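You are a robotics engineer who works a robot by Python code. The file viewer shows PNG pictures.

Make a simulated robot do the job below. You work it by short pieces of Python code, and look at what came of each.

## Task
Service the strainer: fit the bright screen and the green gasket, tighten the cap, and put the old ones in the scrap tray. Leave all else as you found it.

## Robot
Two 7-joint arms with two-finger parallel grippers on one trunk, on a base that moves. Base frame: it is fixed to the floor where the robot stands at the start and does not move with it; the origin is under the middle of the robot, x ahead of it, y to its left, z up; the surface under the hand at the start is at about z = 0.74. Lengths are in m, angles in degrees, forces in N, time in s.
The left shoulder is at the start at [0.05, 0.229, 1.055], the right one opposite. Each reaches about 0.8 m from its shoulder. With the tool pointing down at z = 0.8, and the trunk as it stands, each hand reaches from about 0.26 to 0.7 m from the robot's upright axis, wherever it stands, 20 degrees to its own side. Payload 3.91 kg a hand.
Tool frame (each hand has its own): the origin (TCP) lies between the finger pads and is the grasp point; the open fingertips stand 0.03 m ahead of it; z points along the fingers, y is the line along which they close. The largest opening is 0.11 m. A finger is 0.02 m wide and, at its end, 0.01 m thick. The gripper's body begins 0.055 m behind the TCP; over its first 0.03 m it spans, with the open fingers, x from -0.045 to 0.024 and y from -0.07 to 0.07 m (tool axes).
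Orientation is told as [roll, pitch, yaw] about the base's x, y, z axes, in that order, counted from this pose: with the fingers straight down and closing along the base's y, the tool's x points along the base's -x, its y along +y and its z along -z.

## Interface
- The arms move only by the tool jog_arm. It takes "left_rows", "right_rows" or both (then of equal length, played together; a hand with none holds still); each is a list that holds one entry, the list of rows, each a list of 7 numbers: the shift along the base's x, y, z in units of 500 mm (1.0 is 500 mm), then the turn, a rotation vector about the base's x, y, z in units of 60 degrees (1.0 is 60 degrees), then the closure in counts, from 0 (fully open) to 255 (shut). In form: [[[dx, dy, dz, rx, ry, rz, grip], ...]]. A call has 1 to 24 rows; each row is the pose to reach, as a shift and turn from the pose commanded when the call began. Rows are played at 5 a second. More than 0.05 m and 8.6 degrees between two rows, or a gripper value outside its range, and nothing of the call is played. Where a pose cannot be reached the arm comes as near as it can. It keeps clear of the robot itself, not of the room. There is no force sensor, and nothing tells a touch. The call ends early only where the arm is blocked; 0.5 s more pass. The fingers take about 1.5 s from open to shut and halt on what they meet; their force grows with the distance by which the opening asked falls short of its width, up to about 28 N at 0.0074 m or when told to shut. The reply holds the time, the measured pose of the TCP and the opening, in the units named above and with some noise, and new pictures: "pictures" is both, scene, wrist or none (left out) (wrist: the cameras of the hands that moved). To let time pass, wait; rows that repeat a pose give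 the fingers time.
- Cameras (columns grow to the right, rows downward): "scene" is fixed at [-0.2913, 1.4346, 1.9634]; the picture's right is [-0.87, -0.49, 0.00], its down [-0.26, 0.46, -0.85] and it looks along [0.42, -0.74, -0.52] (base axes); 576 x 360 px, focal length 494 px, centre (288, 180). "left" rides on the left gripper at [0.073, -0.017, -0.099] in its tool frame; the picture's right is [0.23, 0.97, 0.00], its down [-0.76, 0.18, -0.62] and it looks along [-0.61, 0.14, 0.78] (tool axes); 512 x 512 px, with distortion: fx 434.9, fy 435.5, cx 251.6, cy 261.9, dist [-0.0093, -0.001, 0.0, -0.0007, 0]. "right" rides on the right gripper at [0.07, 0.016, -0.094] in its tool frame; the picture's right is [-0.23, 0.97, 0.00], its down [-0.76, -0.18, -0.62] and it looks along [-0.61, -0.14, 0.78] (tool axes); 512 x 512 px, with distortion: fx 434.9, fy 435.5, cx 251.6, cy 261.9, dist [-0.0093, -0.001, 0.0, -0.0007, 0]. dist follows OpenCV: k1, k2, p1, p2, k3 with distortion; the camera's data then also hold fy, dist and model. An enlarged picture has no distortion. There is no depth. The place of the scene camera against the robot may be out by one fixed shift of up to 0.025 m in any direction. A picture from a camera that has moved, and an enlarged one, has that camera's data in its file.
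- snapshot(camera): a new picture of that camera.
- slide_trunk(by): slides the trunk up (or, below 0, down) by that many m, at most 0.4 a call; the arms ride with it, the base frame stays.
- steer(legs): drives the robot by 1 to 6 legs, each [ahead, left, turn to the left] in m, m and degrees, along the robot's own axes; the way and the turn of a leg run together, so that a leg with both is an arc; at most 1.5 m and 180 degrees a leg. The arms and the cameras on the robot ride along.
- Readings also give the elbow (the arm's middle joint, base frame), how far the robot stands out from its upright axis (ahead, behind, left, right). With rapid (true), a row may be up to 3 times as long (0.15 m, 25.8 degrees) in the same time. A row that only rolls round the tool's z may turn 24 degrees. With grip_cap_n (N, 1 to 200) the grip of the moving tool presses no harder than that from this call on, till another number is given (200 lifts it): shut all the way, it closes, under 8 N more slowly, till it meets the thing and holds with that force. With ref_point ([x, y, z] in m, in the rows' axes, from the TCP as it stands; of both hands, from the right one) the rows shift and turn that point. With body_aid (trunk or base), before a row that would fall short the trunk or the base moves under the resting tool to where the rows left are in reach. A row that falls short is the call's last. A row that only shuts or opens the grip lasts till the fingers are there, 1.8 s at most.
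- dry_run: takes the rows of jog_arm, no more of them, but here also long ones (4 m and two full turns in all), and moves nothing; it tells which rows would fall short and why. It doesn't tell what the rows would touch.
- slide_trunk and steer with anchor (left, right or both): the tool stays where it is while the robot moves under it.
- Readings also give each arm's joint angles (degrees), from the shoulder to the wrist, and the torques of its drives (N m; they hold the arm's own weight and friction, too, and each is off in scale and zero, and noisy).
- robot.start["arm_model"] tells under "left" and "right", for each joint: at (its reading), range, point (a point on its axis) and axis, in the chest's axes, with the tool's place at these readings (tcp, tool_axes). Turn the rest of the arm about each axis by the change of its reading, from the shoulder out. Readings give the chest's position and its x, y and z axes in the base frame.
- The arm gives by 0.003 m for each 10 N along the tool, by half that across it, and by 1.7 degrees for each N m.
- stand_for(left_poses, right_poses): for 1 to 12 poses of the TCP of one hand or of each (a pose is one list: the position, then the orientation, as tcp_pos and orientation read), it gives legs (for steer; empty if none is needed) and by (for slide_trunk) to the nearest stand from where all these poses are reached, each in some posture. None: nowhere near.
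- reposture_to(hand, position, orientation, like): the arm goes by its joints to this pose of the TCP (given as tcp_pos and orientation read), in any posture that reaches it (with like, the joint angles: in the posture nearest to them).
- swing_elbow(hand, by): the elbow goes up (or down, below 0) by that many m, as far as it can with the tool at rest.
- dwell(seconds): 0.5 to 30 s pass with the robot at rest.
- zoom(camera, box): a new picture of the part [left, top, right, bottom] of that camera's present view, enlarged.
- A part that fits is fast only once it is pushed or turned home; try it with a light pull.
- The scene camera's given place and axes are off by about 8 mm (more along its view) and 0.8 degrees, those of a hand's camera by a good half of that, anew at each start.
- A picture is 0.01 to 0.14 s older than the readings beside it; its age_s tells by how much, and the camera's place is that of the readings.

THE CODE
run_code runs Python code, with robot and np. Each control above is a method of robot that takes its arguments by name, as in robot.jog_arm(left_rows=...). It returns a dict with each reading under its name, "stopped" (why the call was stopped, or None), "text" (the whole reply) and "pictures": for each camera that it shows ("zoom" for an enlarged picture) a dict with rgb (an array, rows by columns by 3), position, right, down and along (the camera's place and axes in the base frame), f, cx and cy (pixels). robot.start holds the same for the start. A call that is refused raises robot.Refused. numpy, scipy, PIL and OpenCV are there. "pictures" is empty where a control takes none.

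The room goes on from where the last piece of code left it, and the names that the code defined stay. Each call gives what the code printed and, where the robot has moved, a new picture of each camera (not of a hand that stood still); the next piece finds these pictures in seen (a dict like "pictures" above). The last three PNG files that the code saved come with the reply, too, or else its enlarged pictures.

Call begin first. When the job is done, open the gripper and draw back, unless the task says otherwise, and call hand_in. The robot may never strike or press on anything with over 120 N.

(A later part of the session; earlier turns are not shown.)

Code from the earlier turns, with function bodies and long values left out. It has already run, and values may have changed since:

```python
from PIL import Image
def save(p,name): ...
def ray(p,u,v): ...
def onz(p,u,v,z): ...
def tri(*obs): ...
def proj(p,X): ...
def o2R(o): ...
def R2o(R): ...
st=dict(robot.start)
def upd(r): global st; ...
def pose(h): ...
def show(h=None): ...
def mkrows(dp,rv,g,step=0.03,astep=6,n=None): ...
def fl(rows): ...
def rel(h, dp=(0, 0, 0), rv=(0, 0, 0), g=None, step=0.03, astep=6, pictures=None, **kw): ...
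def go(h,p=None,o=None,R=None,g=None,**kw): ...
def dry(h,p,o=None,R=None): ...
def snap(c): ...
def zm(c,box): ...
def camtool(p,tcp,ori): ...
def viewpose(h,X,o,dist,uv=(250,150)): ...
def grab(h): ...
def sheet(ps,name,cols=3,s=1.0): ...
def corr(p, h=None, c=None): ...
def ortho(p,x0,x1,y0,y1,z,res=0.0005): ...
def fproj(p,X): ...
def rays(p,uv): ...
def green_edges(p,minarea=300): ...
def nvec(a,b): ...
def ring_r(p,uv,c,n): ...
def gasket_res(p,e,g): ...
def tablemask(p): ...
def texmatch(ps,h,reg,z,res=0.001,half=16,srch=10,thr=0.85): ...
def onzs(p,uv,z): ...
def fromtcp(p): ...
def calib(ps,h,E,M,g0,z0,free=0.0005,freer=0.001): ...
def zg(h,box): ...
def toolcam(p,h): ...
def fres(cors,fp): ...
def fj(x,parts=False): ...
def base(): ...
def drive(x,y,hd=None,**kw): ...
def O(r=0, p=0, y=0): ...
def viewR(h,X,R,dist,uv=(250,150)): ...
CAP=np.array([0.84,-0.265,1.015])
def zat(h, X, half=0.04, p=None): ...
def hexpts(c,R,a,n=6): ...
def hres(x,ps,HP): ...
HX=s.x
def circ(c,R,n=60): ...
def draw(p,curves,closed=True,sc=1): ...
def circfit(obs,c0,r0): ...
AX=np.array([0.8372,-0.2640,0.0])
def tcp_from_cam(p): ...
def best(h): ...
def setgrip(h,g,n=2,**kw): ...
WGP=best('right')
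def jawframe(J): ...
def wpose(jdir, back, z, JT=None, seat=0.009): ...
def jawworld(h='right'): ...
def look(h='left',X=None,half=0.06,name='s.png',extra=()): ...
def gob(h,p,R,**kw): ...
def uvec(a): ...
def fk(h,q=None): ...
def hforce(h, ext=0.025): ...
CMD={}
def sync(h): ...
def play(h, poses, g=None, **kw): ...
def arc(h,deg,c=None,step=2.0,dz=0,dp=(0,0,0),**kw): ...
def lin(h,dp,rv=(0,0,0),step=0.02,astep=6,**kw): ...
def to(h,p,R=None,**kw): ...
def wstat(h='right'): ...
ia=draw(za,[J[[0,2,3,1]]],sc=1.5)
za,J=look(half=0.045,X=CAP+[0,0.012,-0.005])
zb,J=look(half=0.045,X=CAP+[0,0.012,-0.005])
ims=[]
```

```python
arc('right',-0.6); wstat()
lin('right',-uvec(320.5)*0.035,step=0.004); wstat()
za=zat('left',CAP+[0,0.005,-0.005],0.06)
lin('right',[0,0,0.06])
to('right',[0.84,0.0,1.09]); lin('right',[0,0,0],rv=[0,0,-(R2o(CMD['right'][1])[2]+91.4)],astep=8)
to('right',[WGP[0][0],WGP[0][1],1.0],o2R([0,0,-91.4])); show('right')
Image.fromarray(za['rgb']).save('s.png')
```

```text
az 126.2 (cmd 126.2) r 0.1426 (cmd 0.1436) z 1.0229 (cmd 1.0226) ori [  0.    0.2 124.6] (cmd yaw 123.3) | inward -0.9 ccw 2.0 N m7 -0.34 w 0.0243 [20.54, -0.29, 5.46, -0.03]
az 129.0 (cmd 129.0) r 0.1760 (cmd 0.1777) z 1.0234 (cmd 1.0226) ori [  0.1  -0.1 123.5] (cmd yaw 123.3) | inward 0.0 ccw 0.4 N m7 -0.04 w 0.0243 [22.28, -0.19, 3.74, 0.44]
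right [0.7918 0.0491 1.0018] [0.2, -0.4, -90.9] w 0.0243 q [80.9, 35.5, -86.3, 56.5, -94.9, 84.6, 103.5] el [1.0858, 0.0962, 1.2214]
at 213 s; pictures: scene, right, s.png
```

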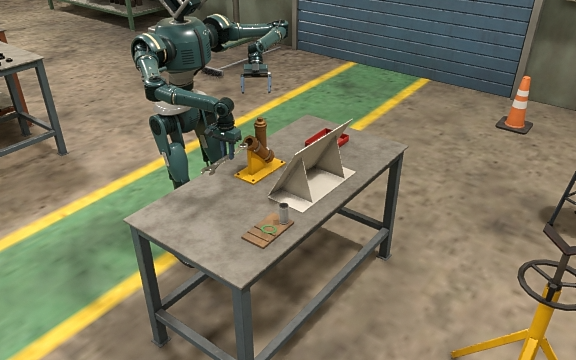

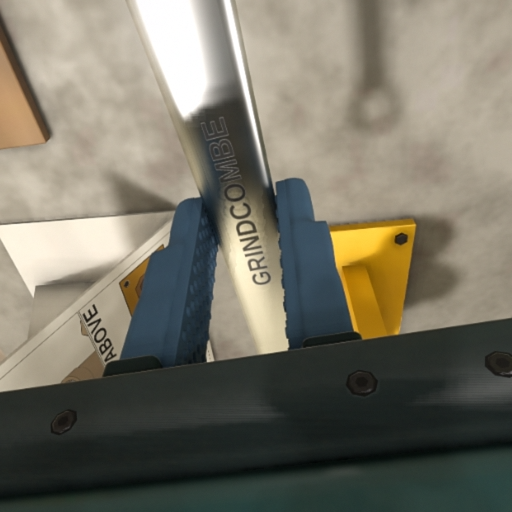

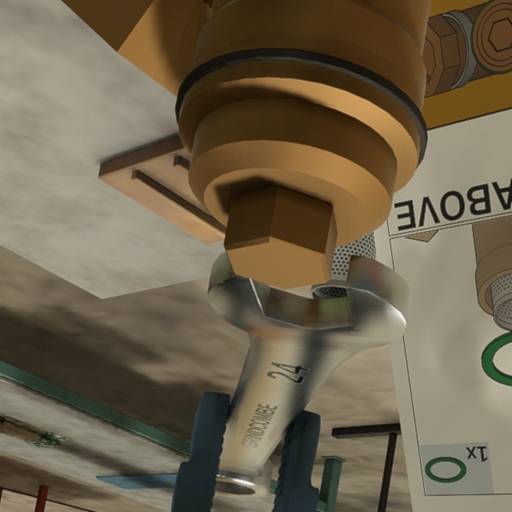

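```python
go('left',[0.93,-0.40,1.22],R=O(0,0,0))
upd(robot.slide_trunk(by=-0.1)); sync('right')
to('right',[WGP[0][0],WGP[0][1],0.80],o2R([0,0,-91.4])); sync('right'); print(CMD['right'][0])
to('right',[WGP[0][0],WGP[0][1],0.772],o2R([0,0,-91.4]),step=0.005); show('right')
setgrip('right',130,3); wa=grab('right')
lin('right',[0,0,0.12],step=0.02)
```

```text
[0.7901 0.051  0.7991]
right [0.7916 0.053  0.7713] [-0.3, -0.1, -91.9] w 0.0243 q [69.2, 27.5, -88.1, 40.3, -96.2, 70.7, 97.0] el [1.0739, 0.0621, 1.0624]
at 223 s; pictures: scene, right, left
```

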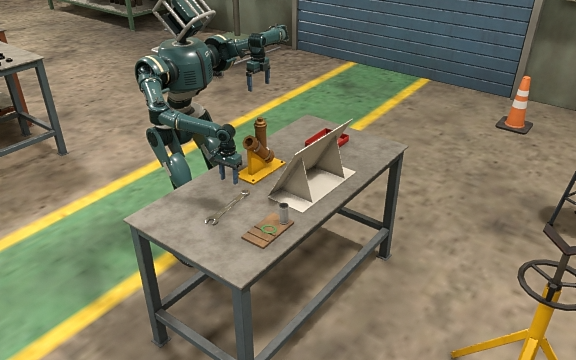

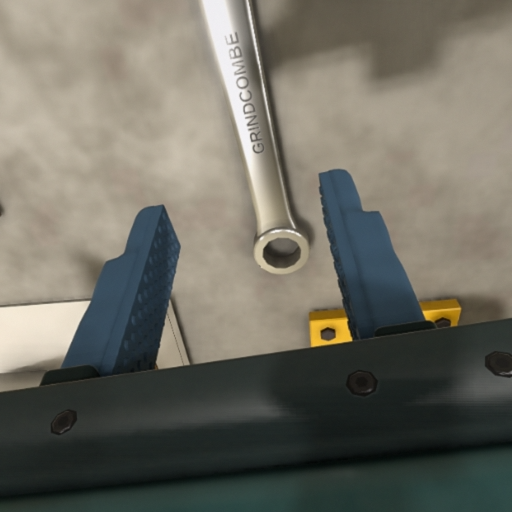

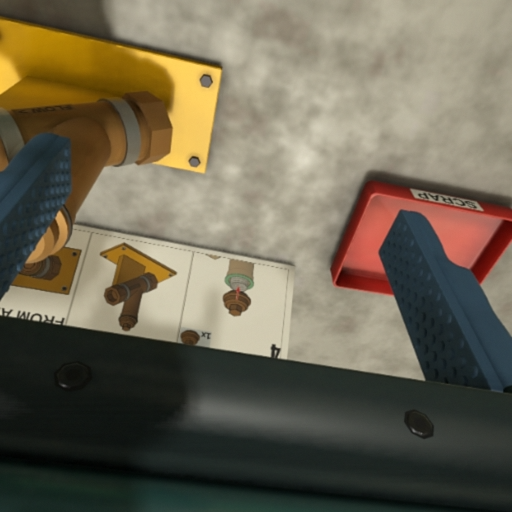

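```python
q=corr(grab('right')); zr_=zat('right',[0.789,-0.05,0.755],0.03,q)
print('ring',onz(q,281.5,254,0.7555))
WR_z=zr_
lin('right',[0.06,0.0,0.12]); upd(robot.slide_trunk(by=0.1)); sync('right'); sync('left')
lin('right',[0,0,0],rv=[0,0,160],astep=15); lin('right',[0,0,0],rv=[0,0,100],astep=15); show('right')
RR1=O(0,-45,50); PR1=viewR('right',CAP+[0,0,-0.02],RR1,0.36,(260,130)); print(PR1,dry('right',PR1,R=RR1)[:100])
to('right',PR1,RR1,step=0.03); sync('right'); show('right')
R=O(0,0,-30); p=viewR('left',CAP,R,0.21,(245,150)); print(p); to('left',p,R,step=0.03); sync('left')
zc=zat('left',CAP-[0,0,0.005],0.035)
Image.fromarray(draw(zc,[hexpts(HX[:3],HX[3],79)],sc=2)).save('s.png')
```

```text
ring [ 0.7876 -0.0497  0.7555]
right [0.8497 0.0508 1.1143] [-0.2, 0.1, 168.4] w 0.0541 q [89.4, 48.4, -82.2, 79.1, -91.9, 97.3, -146.4] el [1.1354, 0.1461, 1.2681]
[ 1.0027 -0.1279  1.1218] every row is in reach
right [ 1.0011 -0.1294  1.1214] [-0.5, -44.9, -137.9] w 0.0541 q [75.8, 77.2, -77.7, 144.1, -109.1, 49.1, -157.7] el [1.2796, 0.2039, 1.249]
[ 0.8473 -0.272   1.1083]
at 236 s; pictures: scene, right, left, s.png
```

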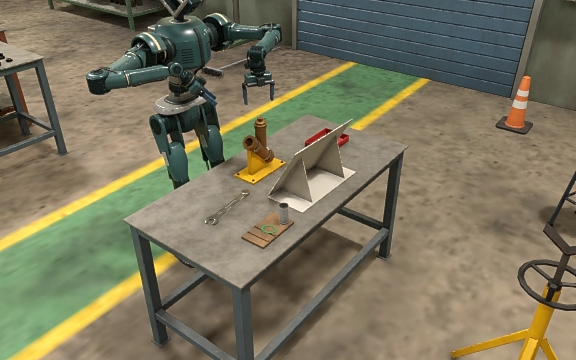

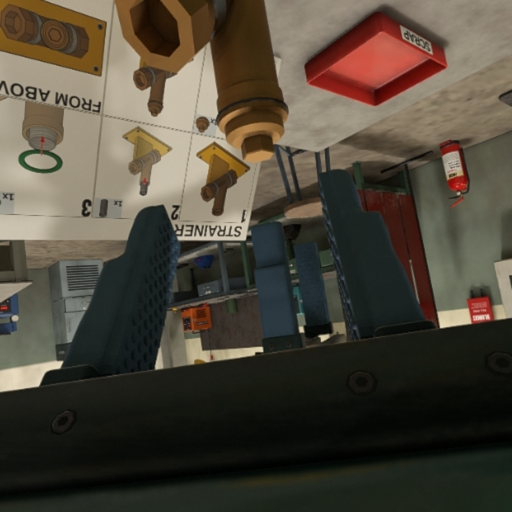

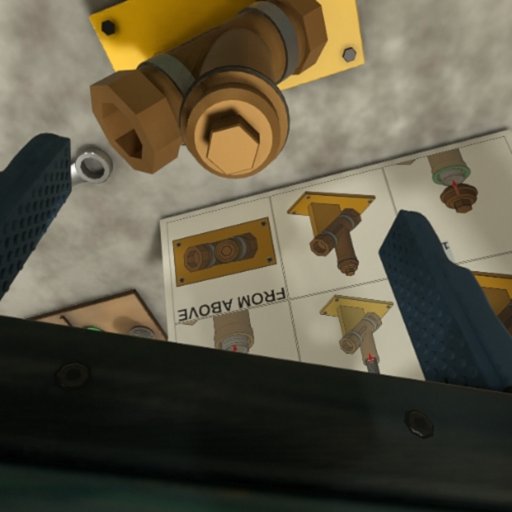

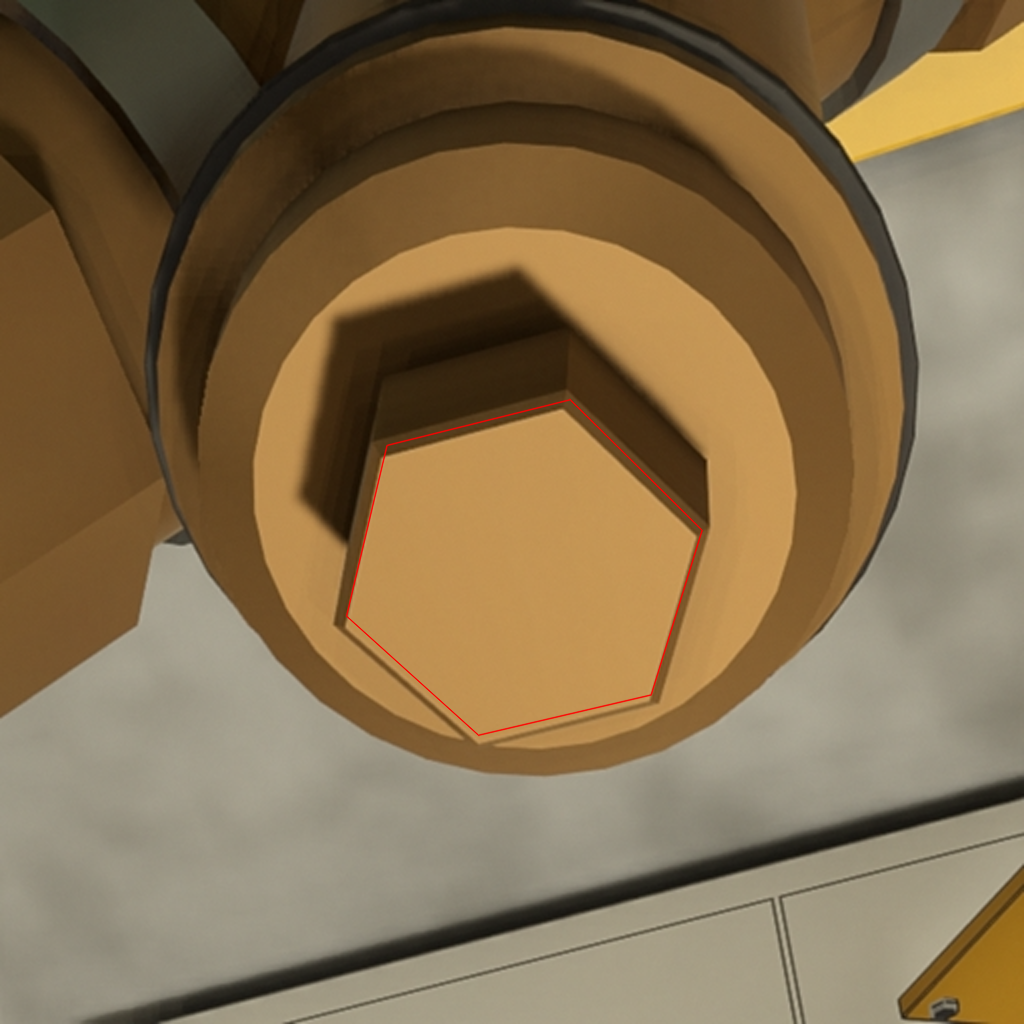

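```python
to('left',AX+[0,0,1.07],o2R([0,0,138]),g=140); sync('left')
to('left',AX+[0,0,1.031],o2R([0,0,138]),step=0.01); print(best('left')[0],R2o(best('left')[1])); show('left')
za=zat('right',CAP-[0,0,0.01],0.05); zb=zat('left',CAP-[0,0,0.005],0.035)
sheet([za,zb],'s.png',cols=2)
```

```text
[ 0.8371 -0.2653  1.0323] [  0.2488  -0.1792 137.9754]
left [ 0.8377 -0.2651  1.0318] [0.2, -0.1, 138.0] w 0.0494 q [88.9, 9.6, -96.7, 74.5, -89.5, 83.0, -148.7] el [0.9435, -0.543, 1.2595]
at 238 s; pictures: scene, left, s.png
```

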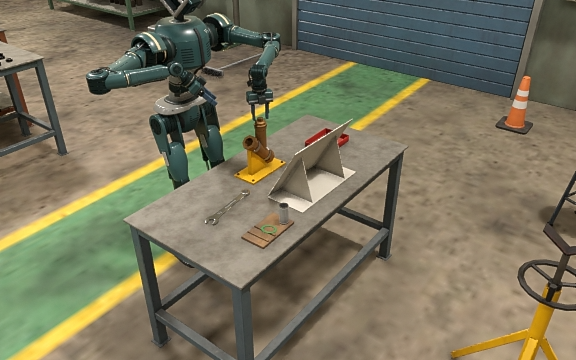

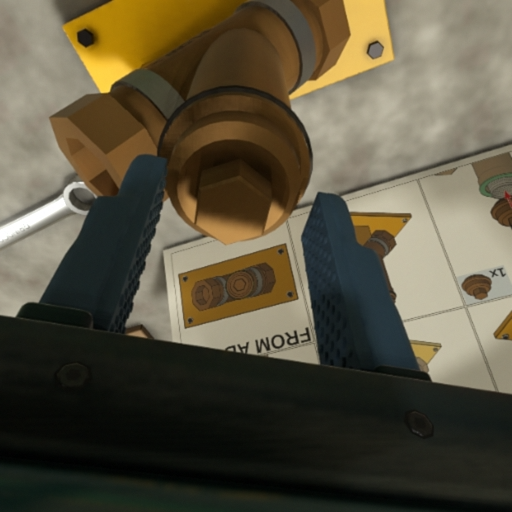

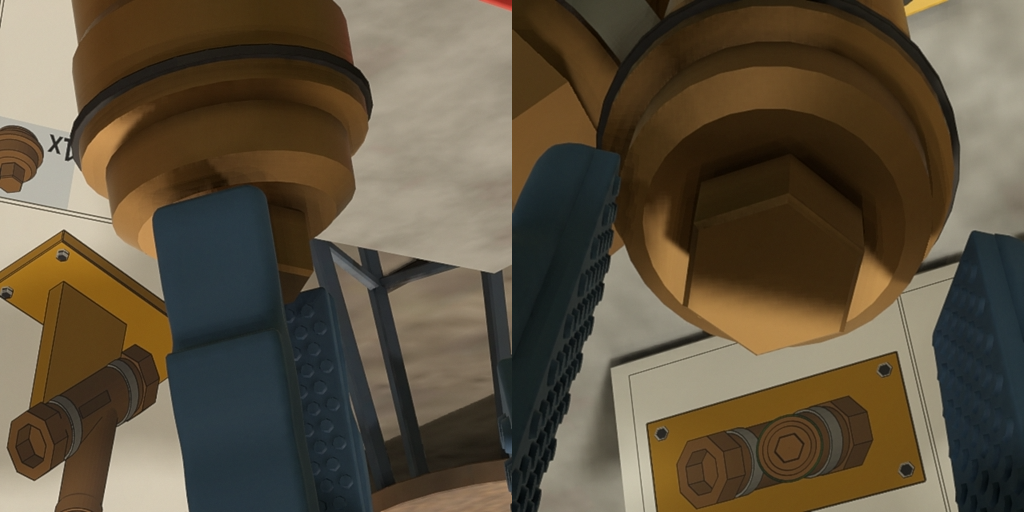

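```python
def intool(p,h=None):
    h=h or p['hand']; return corr(toolcam(p,h),h)
uv=np.array([(276,203),(346,252),(328,333),(245,354),(178,305),(185,228)])
for zt in (0.018,0.0195,0.021):
    P=onzs(intool(zb),uv,zt); print(zt,P.mean(0),np.linalg.norm(P-P.mean(0),axis=1).mean(),np.degrees(np.angle(np.sum(((P-P.mean(0))@[1,1j,0])**6)))/6)
print(onzs(zb,uv,1.0126).mean(0),CMD['left'][0])
```

```text
0.018 [ 0.0016 -0.0021  0.018 ] 0.012224158418752318 -2.3500313927778653
0.0195 [ 0.0006 -0.0019  0.0195] 0.012382582433912924 -2.3500313927778627
0.021 [-0.0003 -0.0018  0.021 ] 0.012541006449073527 -2.350031392777853
[ 0.8378 -0.2643  1.0126] [ 0.8372 -0.264   1.031 ]
at 238 s; pictures: none, as the robot has not moved
```

```python
def lstat(h='left'):
    p,R=best(h); f,m=hforce(h)
    print('p',p,'cmd',CMD[h][0],'ori',R2o(R).round(1),'cmdyaw %.1f'%R2o(CMD[h][1])[2],'f',f.round(1),'m7 %.2f w %.4f q7 %.0f'%(m,st[h+'_width'],st[h+'_joint angles'][6]),st[h+'_joint torques'][:3])
lin('left',[0.001,0.0012,-0.0012]); lstat()
setgrip('left',255,3); lstat()
ims=[zat('right',CAP-[0,0,0.02],0.05)]
for i in range(3):
    lin('left',[0,0,0.0003],rv=[0,0,30],astep=10); lstat(); ims.append(zat('right',CAP-[0,0,0.02],0.05))
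sheet(ims,'s.png',cols=2)
```

```text
p [ 0.8395 -0.2644  1.0318] cmd [ 0.8382 -0.2628  1.0298] ori [  0.2  -0.2 138. ] cmdyaw 138.0 f [ 0.4 -0. ] m7 -0.12 w 0.0494 q7 -148 [13.83, -1.38, 6.08]
p [ 0.8387 -0.2631  1.0323] cmd [ 0.8382 -0.2628  1.0298] ori [  0.3  -0.3 138.3] cmdyaw 138.0 f [1.9 0.6] m7 -0.31 w 0.0234 q7 -148 [14.06, -0.67, 6.54]
p [ 0.8389 -0.2632  1.0316] cmd [ 0.8382 -0.2628  1.0301] ori [  0.2  -0.3 167.9] cmdyaw 168.0 f [2.4 0.6] m7 -0.16 w 0.0237 q7 -118 [13.57, -1.53, 6.61]
p [ 0.838  -0.2634  1.032 ] cmd [ 0.8382 -0.2628  1.0304] ori [   0.1   -0.4 -162. ] cmdyaw -162.0 f [ 2.7 -1.2] m7 -0.09 w 0.0237 q7 -89 [13.03, -1.2, 5.84]
p [ 0.8376 -0.2635  1.0324] cmd [ 0.8382 -0.2628  1.0307] ori [   0.1   -0.3 -132.2] cmdyaw -132.0 f [ 1.7 -1.9] m7 -0.15 w 0.0237 q7 -59 [13.29, -0.12, 4.78]
at 243 s; pictures: scene, left, s.png
```

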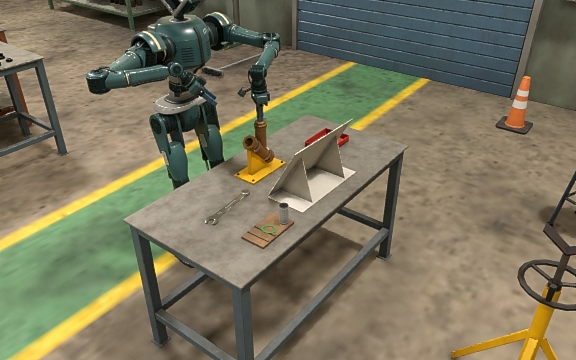

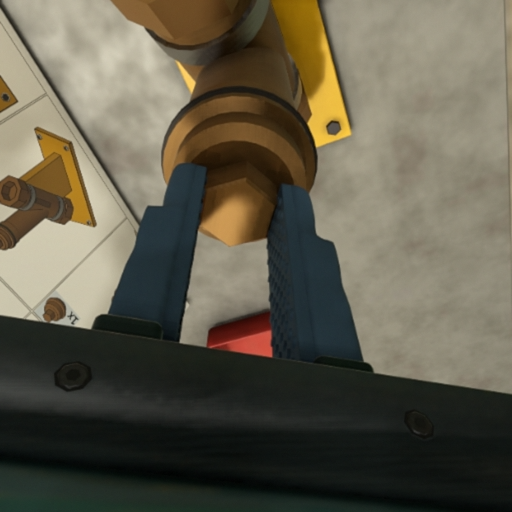

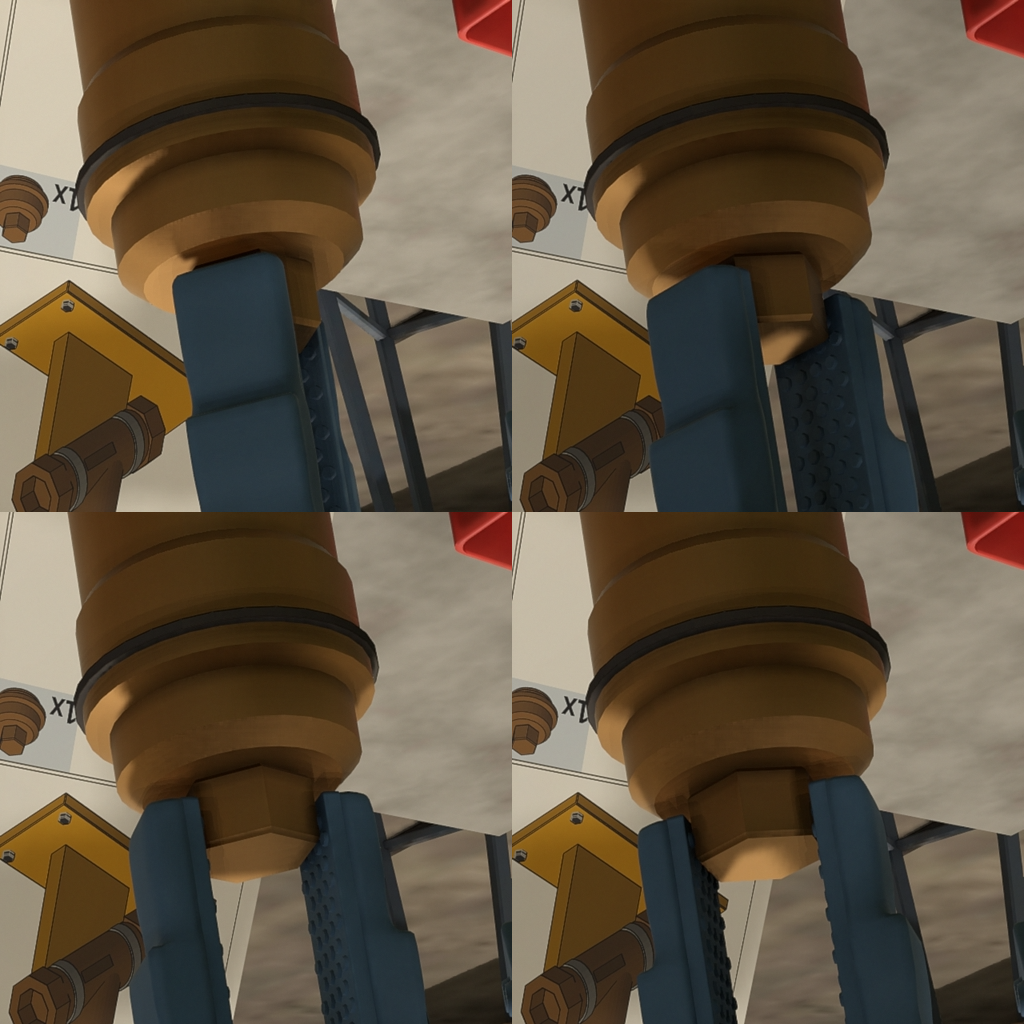

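```python
lin('left',[-0.0006,0.0002,0.0005]); ims=[]
for i in range(7):
    lin('left',[0,0,0.0003],rv=[0,0,30],astep=10); lstat()
    if i%2==0: ims.append(zat('right',CAP-[0,0,0.02],0.05))
sheet(ims,'s.png',cols=2)
```

```text
p [ 0.8385 -0.2619  1.0328] cmd [ 0.8376 -0.2626  1.0315] ori [   0.2   -0.3 -102.1] cmdyaw -102.0 f [ 2.6 -1.2] m7 -0.15 w 0.0237 q7 -29 [13.31, -1.46, 6.02]
p [ 0.8373 -0.2622  1.0332] cmd [ 0.8376 -0.2626  1.0318] ori [  0.1  -0.3 -72. ] cmdyaw -72.0 f [ 2.3 -1.2] m7 -0.10 w 0.0237 q7 1 [14.19, -1.16, 6.63]
p [ 0.8369 -0.2619  1.0327] cmd [ 0.8376 -0.2626  1.0321] ori [  0.1  -0.4 -41.9] cmdyaw -42.0 f [ 3.2 -0.4] m7 -0.13 w 0.0237 q7 31 [13.52, -0.82, 6.91]
p [ 0.8367 -0.2627  1.033 ] cmd [ 0.8376 -0.2626  1.0324] ori [  0.1  -0.2 -11.8] cmdyaw -12.0 f [4.4 0.3] m7 -0.06 w 0.0237 q7 61 [12.99, -1.46, 6.37]
p [ 0.837  -0.2627  1.0333] cmd [ 0.8376 -0.2626  1.0327] ori [ 0.3  0.2 18.1] cmdyaw 18.0 f [4.1 0.2] m7 -0.12 w 0.0237 q7 91 [13.39, -1.32, 6.33]
p [ 0.8368 -0.2633  1.0331] cmd [ 0.8376 -0.2626  1.033 ] ori [ 0.3  0.  48.1] cmdyaw 48.0 f [3.3 1.2] m7 -0.17 w 0.0237 q7 121 [13.27, -1.88, 7.5]
p [ 0.8371 -0.2628  1.0339] cmd [ 0.8376 -0.2626  1.0333] ori [ 0.2 -0.1 78. ] cmdyaw 78.0 f [3.2 1. ] m7 -0.08 w 0.0237 q7 151 [13.23, -1.63, 7.77]
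at 250 s; pictures: scene, left, s.png
```

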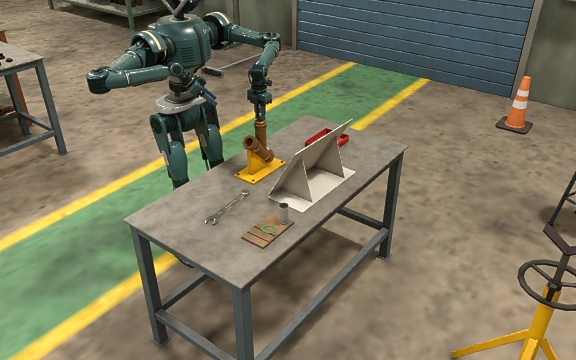

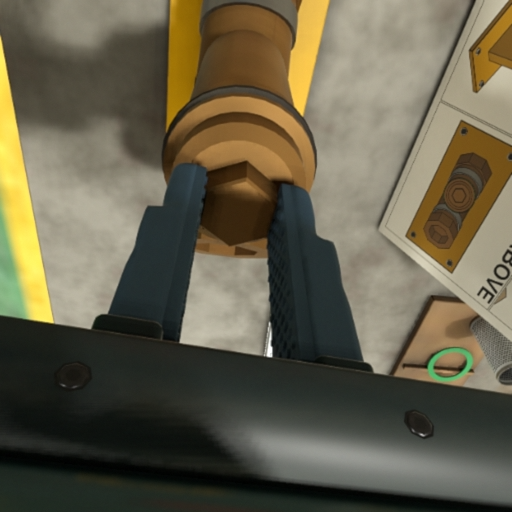

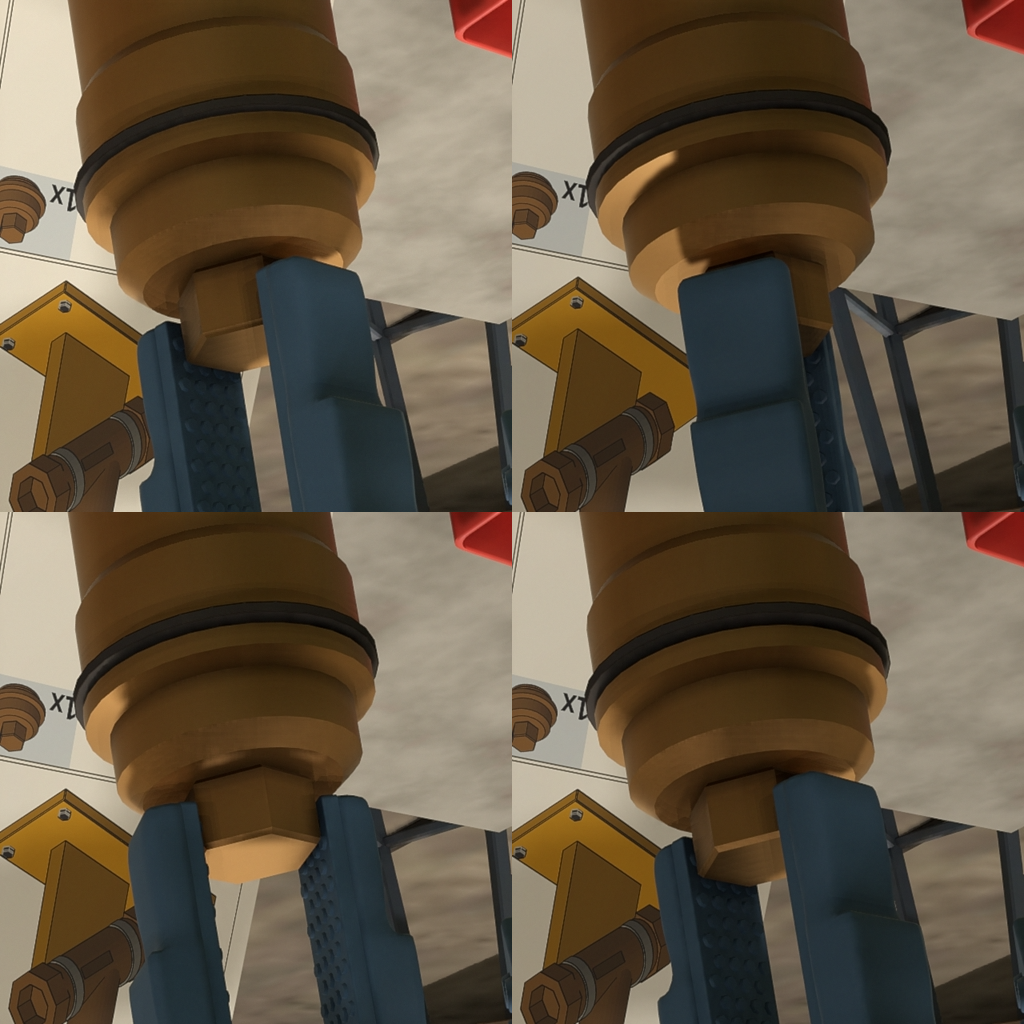

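```python
lin('left',[-0.001,0,0]); lstat()
za=zat('right',CAP-[0,0,0.02],0.05)
lin('left',[0,0,0.0025],step=0.001); lstat()
zb=zat('right',CAP-[0,0,0.02],0.05)
sheet([za,zb],'s.png',cols=2)
```

```text
p [ 0.8371 -0.2628  1.0339] cmd [ 0.8366 -0.2626  1.0333] ori [ 0.2 -0.1 78.1] cmdyaw 78.0 f [1.6 2.1] m7 -0.16 w 0.0237 q7 151 [13.96, -2.04, 6.94]
p [ 0.8371 -0.2628  1.0339] cmd [ 0.8366 -0.2626  1.0358] ori [ 0.2 -0.  78.1] cmdyaw 78.0 f [1.8 1.3] m7 -0.15 w 0.0237 q7 151 [17.01, -1.71, 8.99]
at 251 s; pictures: scene, s.png
```

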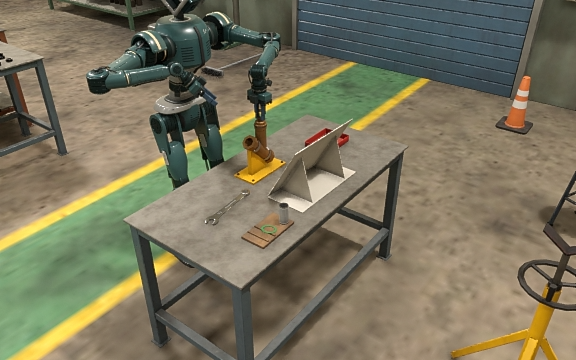

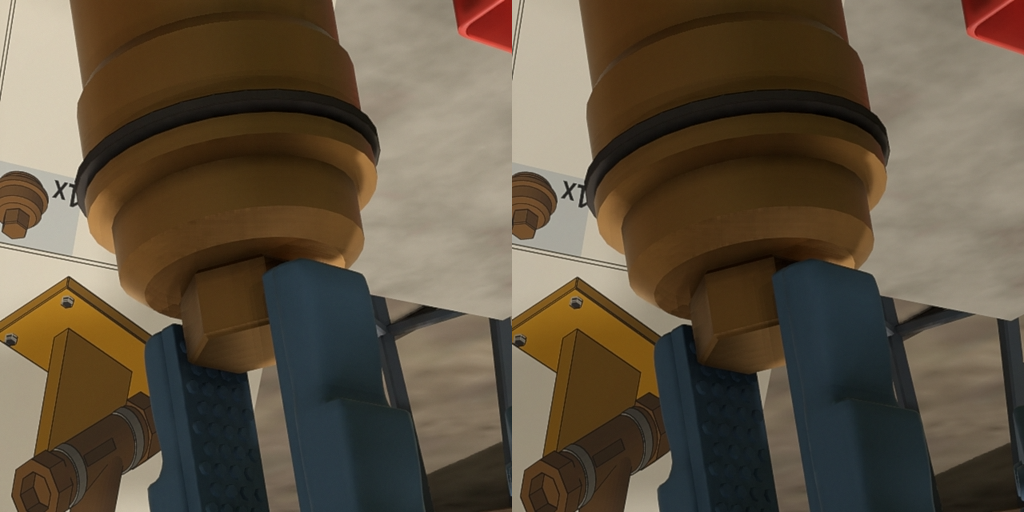

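```python
lin('left',[0,-0.0005,-0.003]); setgrip('left',150,2)
lin('left',[0,0,0],rv=[0,0,-150],astep=15); lin('left',[0,0,-0.0005],rv=[0,0,-150],astep=15); lstat()
setgrip('left',255,2); lstat(); TURN=356
lin('left',[0,0,0.0012]); ims=[]
for i in range(10):
    lin('left',[0,0,0.0002],rv=[0,0,30],astep=10); TURN+=30; print(TURN,end=' '); lstat()
    if i%3==0: ims.append(zat('right',CAP-[0,0,0.02],0.05))
sheet(ims,'s.png',cols=2)
```

```text
p [ 0.8384 -0.2628  1.0342] cmd [ 0.8366 -0.2631  1.0323] ori [ -0.1  -0.3 137.7] cmdyaw 138.0 f [ 1.1 -0.1] m7 -0.09 w 0.0456 q7 -149 [14.7, -0.79, 6.72]
p [ 0.8381 -0.263   1.0344] cmd [ 0.8366 -0.2631  1.0323] ori [ -0.1  -0.4 137.8] cmdyaw 138.0 f [0.8 0.3] m7 -0.15 w 0.0236 q7 -149 [14.12, -1.41, 6.2]
386 p [ 0.8382 -0.2634  1.0341] cmd [ 0.8366 -0.2631  1.0337] ori [ -0.1  -0.3 167.8] cmdyaw 168.0 f [-1.4 -0.5] m7 -0.07 w 0.0236 q7 -119 [14.96, 0.37, 7.13]
416 p [ 0.8379 -0.263   1.0346] cmd [ 0.8366 -0.2631  1.0339] ori [  -0.1   -0.3 -162. ] cmdyaw -162.0 f [-0.5 -1.9] m7 -0.12 w 0.0236 q7 -89 [15.53, -0.55, 6.0]
446 p [ 0.8382 -0.2632  1.0342] cmd [ 0.8366 -0.2631  1.0341] ori [  -0.1   -0.3 -131.9] cmdyaw -132.0 f [-1.1 -0.4] m7 -0.15 w 0.0236 q7 -59 [15.4, 0.56, 6.94]
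476 p [ 0.838  -0.2629  1.0342] cmd [ 0.8366 -0.2631  1.0343] ori [  -0.2   -0.3 -102. ] cmdyaw -102.0 f [ 1.1 -0.6] m7 -0.12 w 0.0236 q7 -29 [14.72, -0.17, 6.63]
506 p [ 0.8372 -0.2623  1.0349] cmd [ 0.8366 -0.2631  1.0345] ori [ -0.1  -0.4 -72.2] cmdyaw -72.0 f [1.9 0.5] m7 -0.09 w 0.0236 q7 1 [15.16, -1.47, 6.83]
536 p [ 0.8372 -0.2619  1.0344] cmd [ 0.8366 -0.2631  1.0347] ori [ -0.1  -0.3 -42.1] cmdyaw -42.0 f [0.7 0.3] m7 -0.18 w 0.0236 q7 31 [15.07, -0.75, 7.64]
566 p [ 0.8365 -0.2627  1.035 ] cmd [ 0.8366 -0.2631  1.0349] ori [ -0.   -0.2 -12. ] cmdyaw -12.0 f [ 0.1 -0.8] m7 -0.12 w 0.0236 q7 61 [15.54, -0.55, 7.14]
596 p [ 0.8371 -0.2624  1.0353] cmd [ 0.8366 -0.2631  1.0351] ori [ 0.1 -0.3 17.9] cmdyaw 18.0 f [ 0.1 -0. ] m7 -0.08 w 0.0236 q7 91 [15.53, -0.92, 6.72]
626 p [ 0.8379 -0.2626  1.0349] cmd [ 0.8366 -0.2631  1.0353] ori [-0.1 -0.3 47.9] cmdyaw 48.0 f [-1.  2.] m7 -0.09 w 0.0236 q7 121 [15.59, -0.76, 7.42]
656 p [ 0.8387 -0.2642  1.0356] cmd [ 0.8366 -0.2631  1.0355] ori [-0.  -0.2 78. ] cmdyaw 78.0 f [-0.   0.5] m7 -0.12 w 0.0236 q7 151 [16.44, -0.28, 8.15]
at 267 s; pictures: scene, s.png
```

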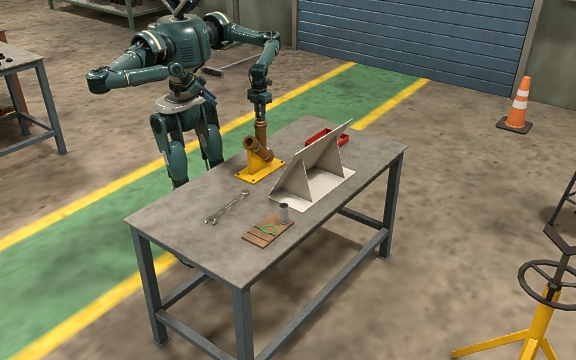

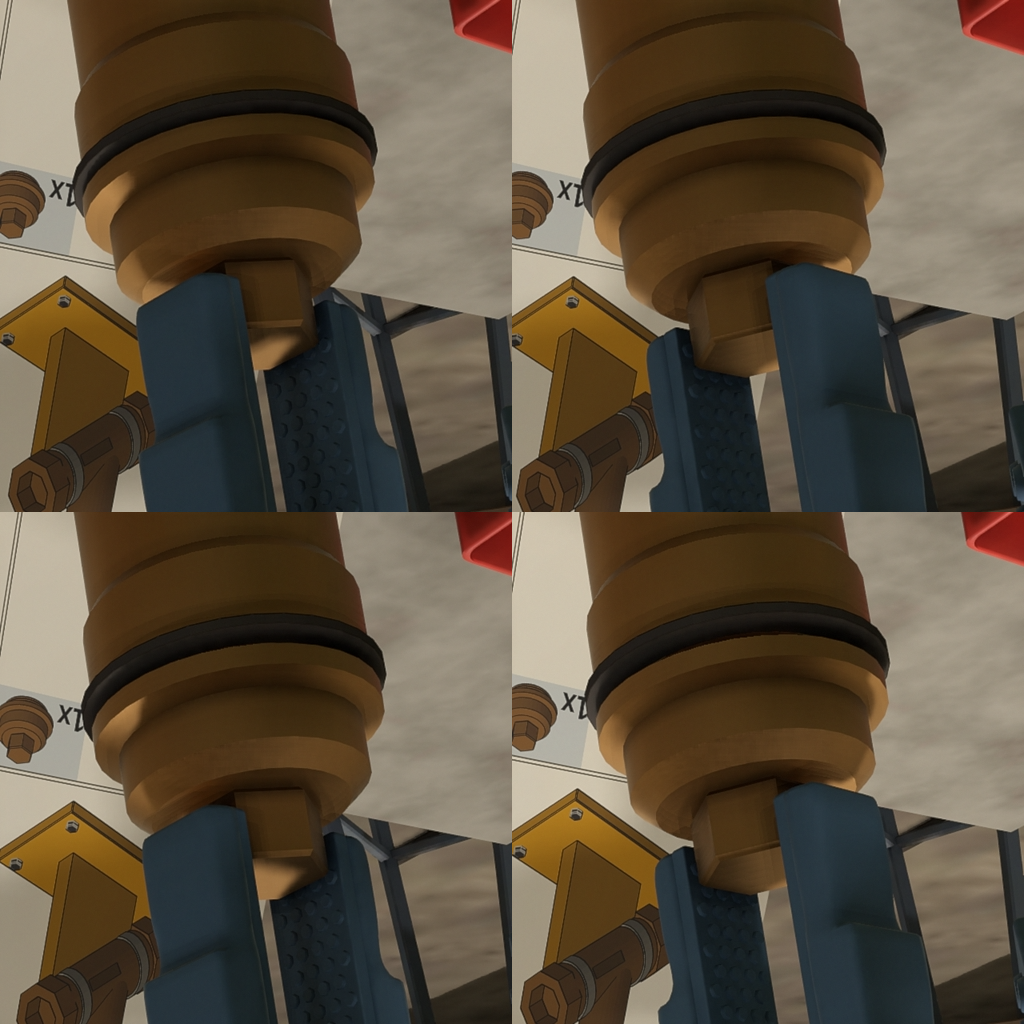

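```python
def unscrew_cycle():
    global TURN
    lin('left',[0,0,-0.0022]); setgrip('left',150,2)
    lin('left',[0,0,0],rv=[0,0,-150],astep=15); lin('left',[0,0,0],rv=[0,0,-150],astep=15); lstat()
    setgrip('left',255,2); lstat(); z0=best('left')[0][2]
    lin('left',[0,0,0.0022]); ims=[]
    for i in range(10):
        lin('left',[0,0,0.00015],rv=[0,0,30],astep=10); TURN+=30; print(TURN,end=' '); lstat()
        if i%3==0: ims.append(zat('right',CAP-[0,0,0.02],0.05))
    sheet(ims,'s.png',cols=2)
lin('left',[0,0,0.001]); lstat(); lin('left',[0,0,-0.001])
unscrew_cycle()
```

```text
p [ 0.8387 -0.2642  1.0356] cmd [ 0.8366 -0.2631  1.0365] ori [-0.  -0.2 78. ] cmdyaw 78.0 f [0.3 0.1] m7 -0.21 w 0.0236 q7 151 [17.7, 0.07, 8.51]
p [ 0.838  -0.2636  1.0351] cmd [ 0.8366 -0.2631  1.0333] ori [ -0.1  -0.  137.8] cmdyaw 138.0 f [0.5 0.3] m7 -0.20 w 0.0453 q7 -149 [14.2, -0.79, 5.88]
p [ 0.8373 -0.2641  1.0353] cmd [ 0.8366 -0.2631  1.0333] ori [ -0.    0.  137.9] cmdyaw 138.0 f [2.6 1.1] m7 -0.18 w 0.0238 q7 -149 [13.94, -0.91, 6.87]
686 p [ 0.8372 -0.2634  1.0353] cmd [ 0.8366 -0.2631  1.0356] ori [ -0.1   0.  168. ] cmdyaw 168.0 f [2.2 0.9] m7 -0.16 w 0.0238 q7 -119 [14.99, -2.1, 8.23]
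716 p [ 0.8376 -0.2638  1.036 ] cmd [ 0.8366 -0.2631  1.0358] ori [  -0.   -0. -162.] cmdyaw -162.0 f [ 3.  -0.4] m7 -0.09 w 0.0238 q7 -89 [14.83, -1.13, 7.95]
746 p [ 0.8374 -0.2635  1.0361] cmd [ 0.8366 -0.2631  1.0359] ori [  -0.    -0.1 -132.1] cmdyaw -132.0 f [ 3.1 -0.8] m7 -0.08 w 0.0238 q7 -59 [14.86, -1.4, 8.28]
776 p [ 0.8375 -0.2631  1.0359] cmd [ 0.8366 -0.2631  1.0361] ori [  -0.1    0.  -101.9] cmdyaw -102.0 f [ 2.7 -0.1] m7 -0.11 w 0.0238 q7 -29 [14.3, -1.06, 6.61]
806 p [ 0.8366 -0.2624  1.036 ] cmd [ 0.8366 -0.2631  1.0362] ori [ -0.1   0.1 -72.1] cmdyaw -72.0 f [ 2.9 -0.7] m7 -0.16 w 0.0238 q7 1 [14.84, -0.72, 7.25]
836 p [ 0.8371 -0.2621  1.0358] cmd [ 0.8366 -0.2631  1.0364] ori [ -0.1   0.  -41.9] cmdyaw -42.0 f [ 3.2 -0.3] m7 -0.08 w 0.0238 q7 31 [14.59, -1.16, 7.22]
866 p [ 0.8377 -0.2627  1.0365] cmd [ 0.8366 -0.2631  1.0366] ori [ -0.1   0.  -11.9] cmdyaw -12.0 f [4.1 0. ] m7 -0.09 w 0.0238 q7 61 [14.95, -1.66, 8.28]
896 p [ 0.8369 -0.2631  1.0365] cmd [ 0.8366 -0.2631  1.0367] ori [ 0.1  0.  17.9] cmdyaw 18.0 f [ 3.3 -0.2] m7 -0.12 w 0.0238 q7 91 [15.07, -1.45, 7.98]
926 p [ 0.8371 -0.2632  1.0367] cmd [ 0.8366 -0.2631  1.0369] ori [-0.  -0.  47.9] cmdyaw 48.0 f [2.1 1.5] m7 -0.13 w 0.0238 q7 121 [15.04, -1.71, 8.13]
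956 p [ 0.8375 -0.2624  1.0372] cmd [ 0.8366 -0.2631  1.037 ] ori [ 0.  0. 78.] cmdyaw 78.0 f [2. 1.] m7 -0.11 w 0.0238 q7 151 [15.03, -1.4, 8.32]
at 285 s; pictures: scene, s.png
```

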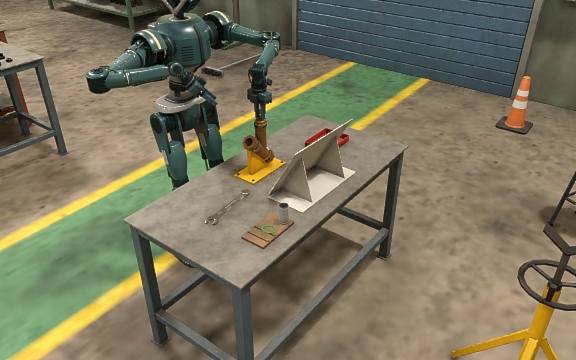

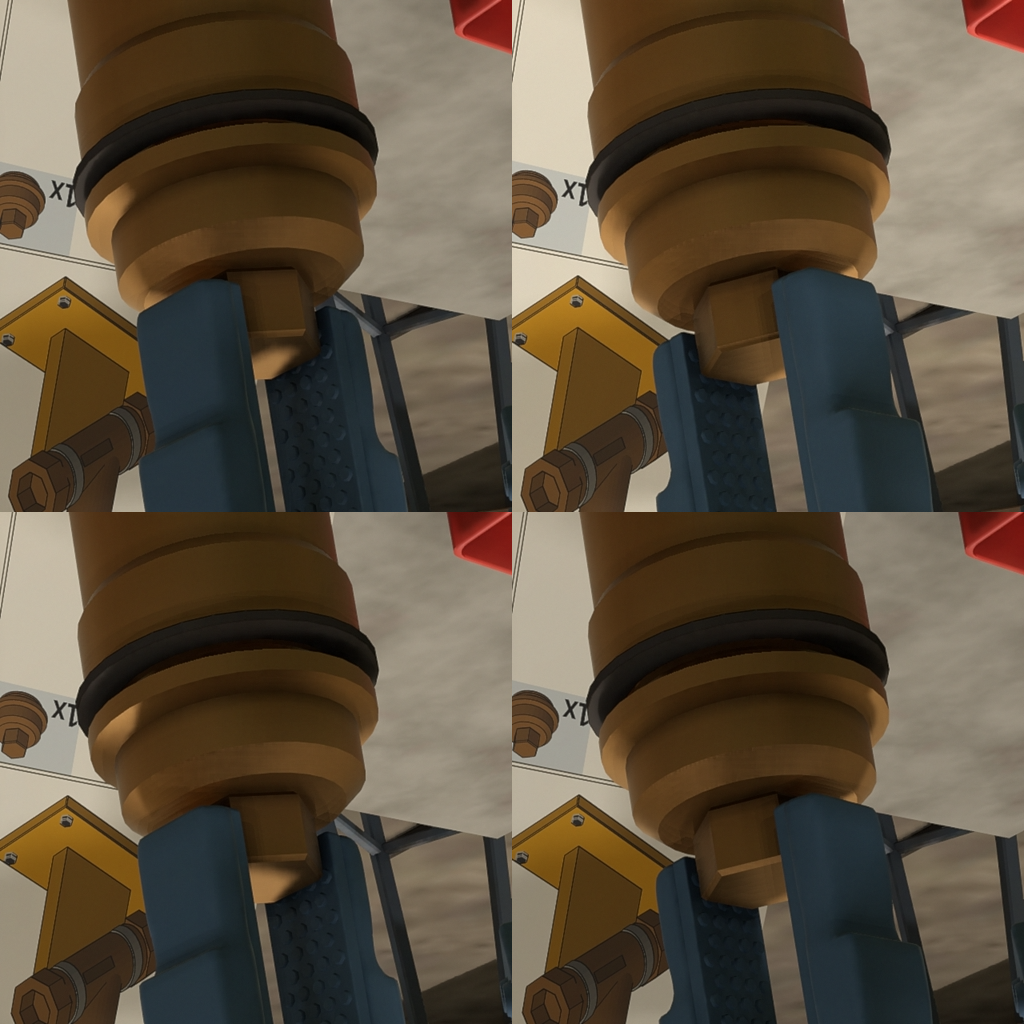

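```python
def pulltest(d=0.0025):
    z0=best('left')[0][2]; lin('left',[0,0,d],step=0.001); z1=best('left')[0][2]; print('pull: rose %.4f'%(z1-z0),st['left_joint torques'][:3])
    if z1-z0>d*0.55: return True
    lin('left',[0,0,-d]); return False
lin('left',[-0.0005,0,0])
free=pulltest()
if not free:
    unscrew_cycle(); free=pulltest()
print(free,TURN)
```

```text
pull: rose 0.0000 [17.67, -1.65, 9.02]
p [ 0.8374 -0.2628  1.0378] cmd [ 0.8361 -0.2631  1.0348] ori [  0.1  -0.2 137.6] cmdyaw 138.0 f [0.5 0.3] m7 -0.16 w 0.0455 q7 -149 [13.61, -0.1, 6.12]
p [ 0.8382 -0.2635  1.0379] cmd [ 0.8361 -0.2631  1.0348] ori [  0.1  -0.3 137.9] cmdyaw 138.0 f [0.5 0.4] m7 -0.24 w 0.0234 q7 -149 [14.03, -1.2, 6.22]
986 p [ 0.8377 -0.2631  1.0378] cmd [ 0.8361 -0.2631  1.0372] ori [  0.1  -0.3 167.4] cmdyaw 168.0 f [-0.5 -1.8] m7 -0.16 w 0.0234 q7 -119 [15.09, 0.44, 6.55]
1016 p [ 0.8382 -0.2631  1.0376] cmd [ 0.8361 -0.2631  1.0373] ori [   0.1   -0.2 -162.1] cmdyaw -162.0 f [-1.  -0.5] m7 -0.17 w 0.0234 q7 -89 [17.28, -0.37, 7.14]
1046 p [ 0.8382 -0.2633  1.0385] cmd [ 0.8361 -0.2631  1.0375] ori [   0.2   -0.2 -132. ] cmdyaw -132.0 f [-1.2 -0.7] m7 -0.09 w 0.0234 q7 -59 [15.76, -0.28, 7.82]
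1076 p [ 0.8382 -0.2629  1.039 ] cmd [ 0.8361 -0.2631  1.0376] ori [   0.2   -0.2 -102.2] cmdyaw -102.0 f [-1.1 -0.5] m7 -0.15 w 0.0234 q7 -29 [16.53, 0.36, 8.13]
1106 p [ 0.8365 -0.2628  1.0404] cmd [ 0.8361 -0.2631  1.0378] ori [ -0.1  -0.2 -71.9] cmdyaw -72.0 f [-0.3  0.7] m7 -0.14 w 0.0237 q7 1 [14.21, 0.02, 6.64]
1136 p [ 0.8367 -0.2633  1.04  ] cmd [ 0.8361 -0.2631  1.0379] ori [ -0.1  -0.2 -42.1] cmdyaw -42.0 f [ 0.1 -0. ] m7 -0.13 w 0.0235 q7 31 [13.69, -1.41, 6.61]
1166 p [ 0.8369 -0.2628  1.0389] cmd [ 0.8361 -0.2631  1.0381] ori [ -0.3  -0.3 -12. ] cmdyaw -12.0 f [-0.2  1. ] m7 -0.17 w 0.0235 q7 61 [15.31, -0.78, 6.82]
1196 p [ 0.8379 -0.264   1.0393] cmd [ 0.8361 -0.2631  1.0382] ori [-0.  -0.  18.2] cmdyaw 18.0 f [0.4 0.8] m7 -0.22 w 0.0235 q7 91 [14.35, -1.32, 6.46]
1226 p [ 0.8375 -0.264   1.04  ] cmd [ 0.8361 -0.2631  1.0384] ori [-0.3 -0.4 48.1] cmdyaw 48.0 f [-2.   0.8] m7 -0.16 w 0.0235 q7 121 [15.53, -1.12, 7.67]
1256 p [ 0.8375 -0.2624  1.0403] cmd [ 0.8361 -0.2631  1.0385] ori [-0.3  0.2 78. ] cmdyaw 78.0 f [-1.7  0.8] m7 -0.13 w 0.0232 q7 151 [16.35, -0.88, 6.84]
pull: rose 0.0006 [14.58, -0.37, 6.95]
False 1256
at 305 s; pictures: scene, left, s.png
```

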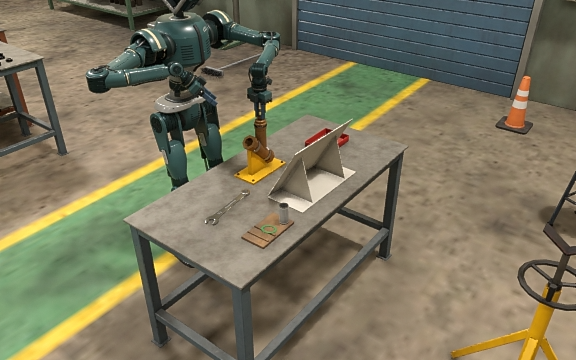

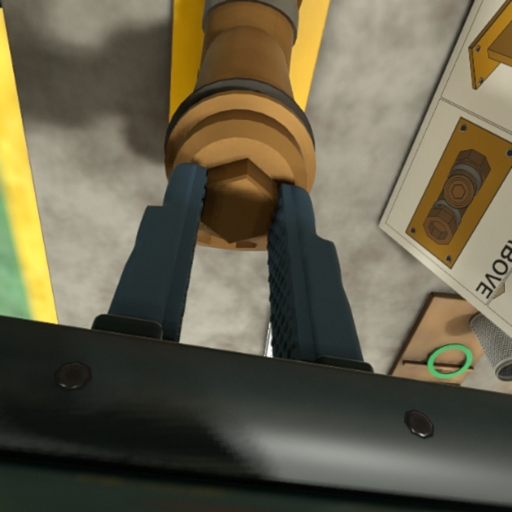

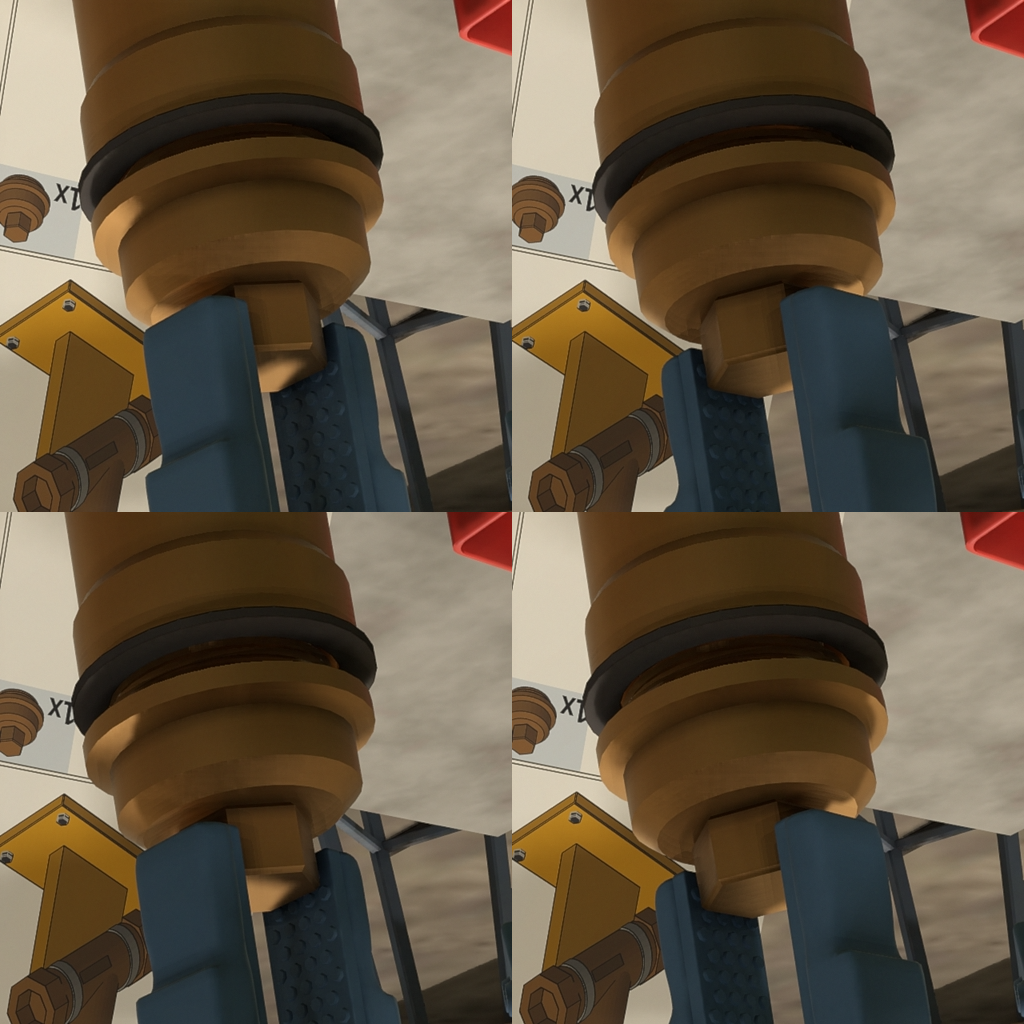

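```python
lin('left',[0.0005,0,0.004],step=0.001); lstat(); za=zat('right',CAP-[0,0,0.02],0.05)
if st['left_joint torques'][0]<17:
    lin('left',[0,0,0.008],step=0.002); lstat()
zb=zat('right',CAP-[0,0,0.02],0.05)
sheet([za,zb],'s.png',cols=2)
```

```text
p [ 0.8364 -0.264   1.0442] cmd [ 0.8366 -0.2631  1.0425] ori [-0.1 -0.2 78. ] cmdyaw 78.0 f [0.6 0.1] m7 -0.16 w 0.0236 q7 151 [14.78, -0.96, 6.77]
p [ 0.8373 -0.2635  1.0532] cmd [ 0.8366 -0.2631  1.0505] ori [-0.  -0.2 78.1] cmdyaw 78.0 f [0.8 0.3] m7 -0.19 w 0.0236 q7 151 [15.24, -0.87, 7.18]
at 307 s; pictures: scene, left, s.png
```

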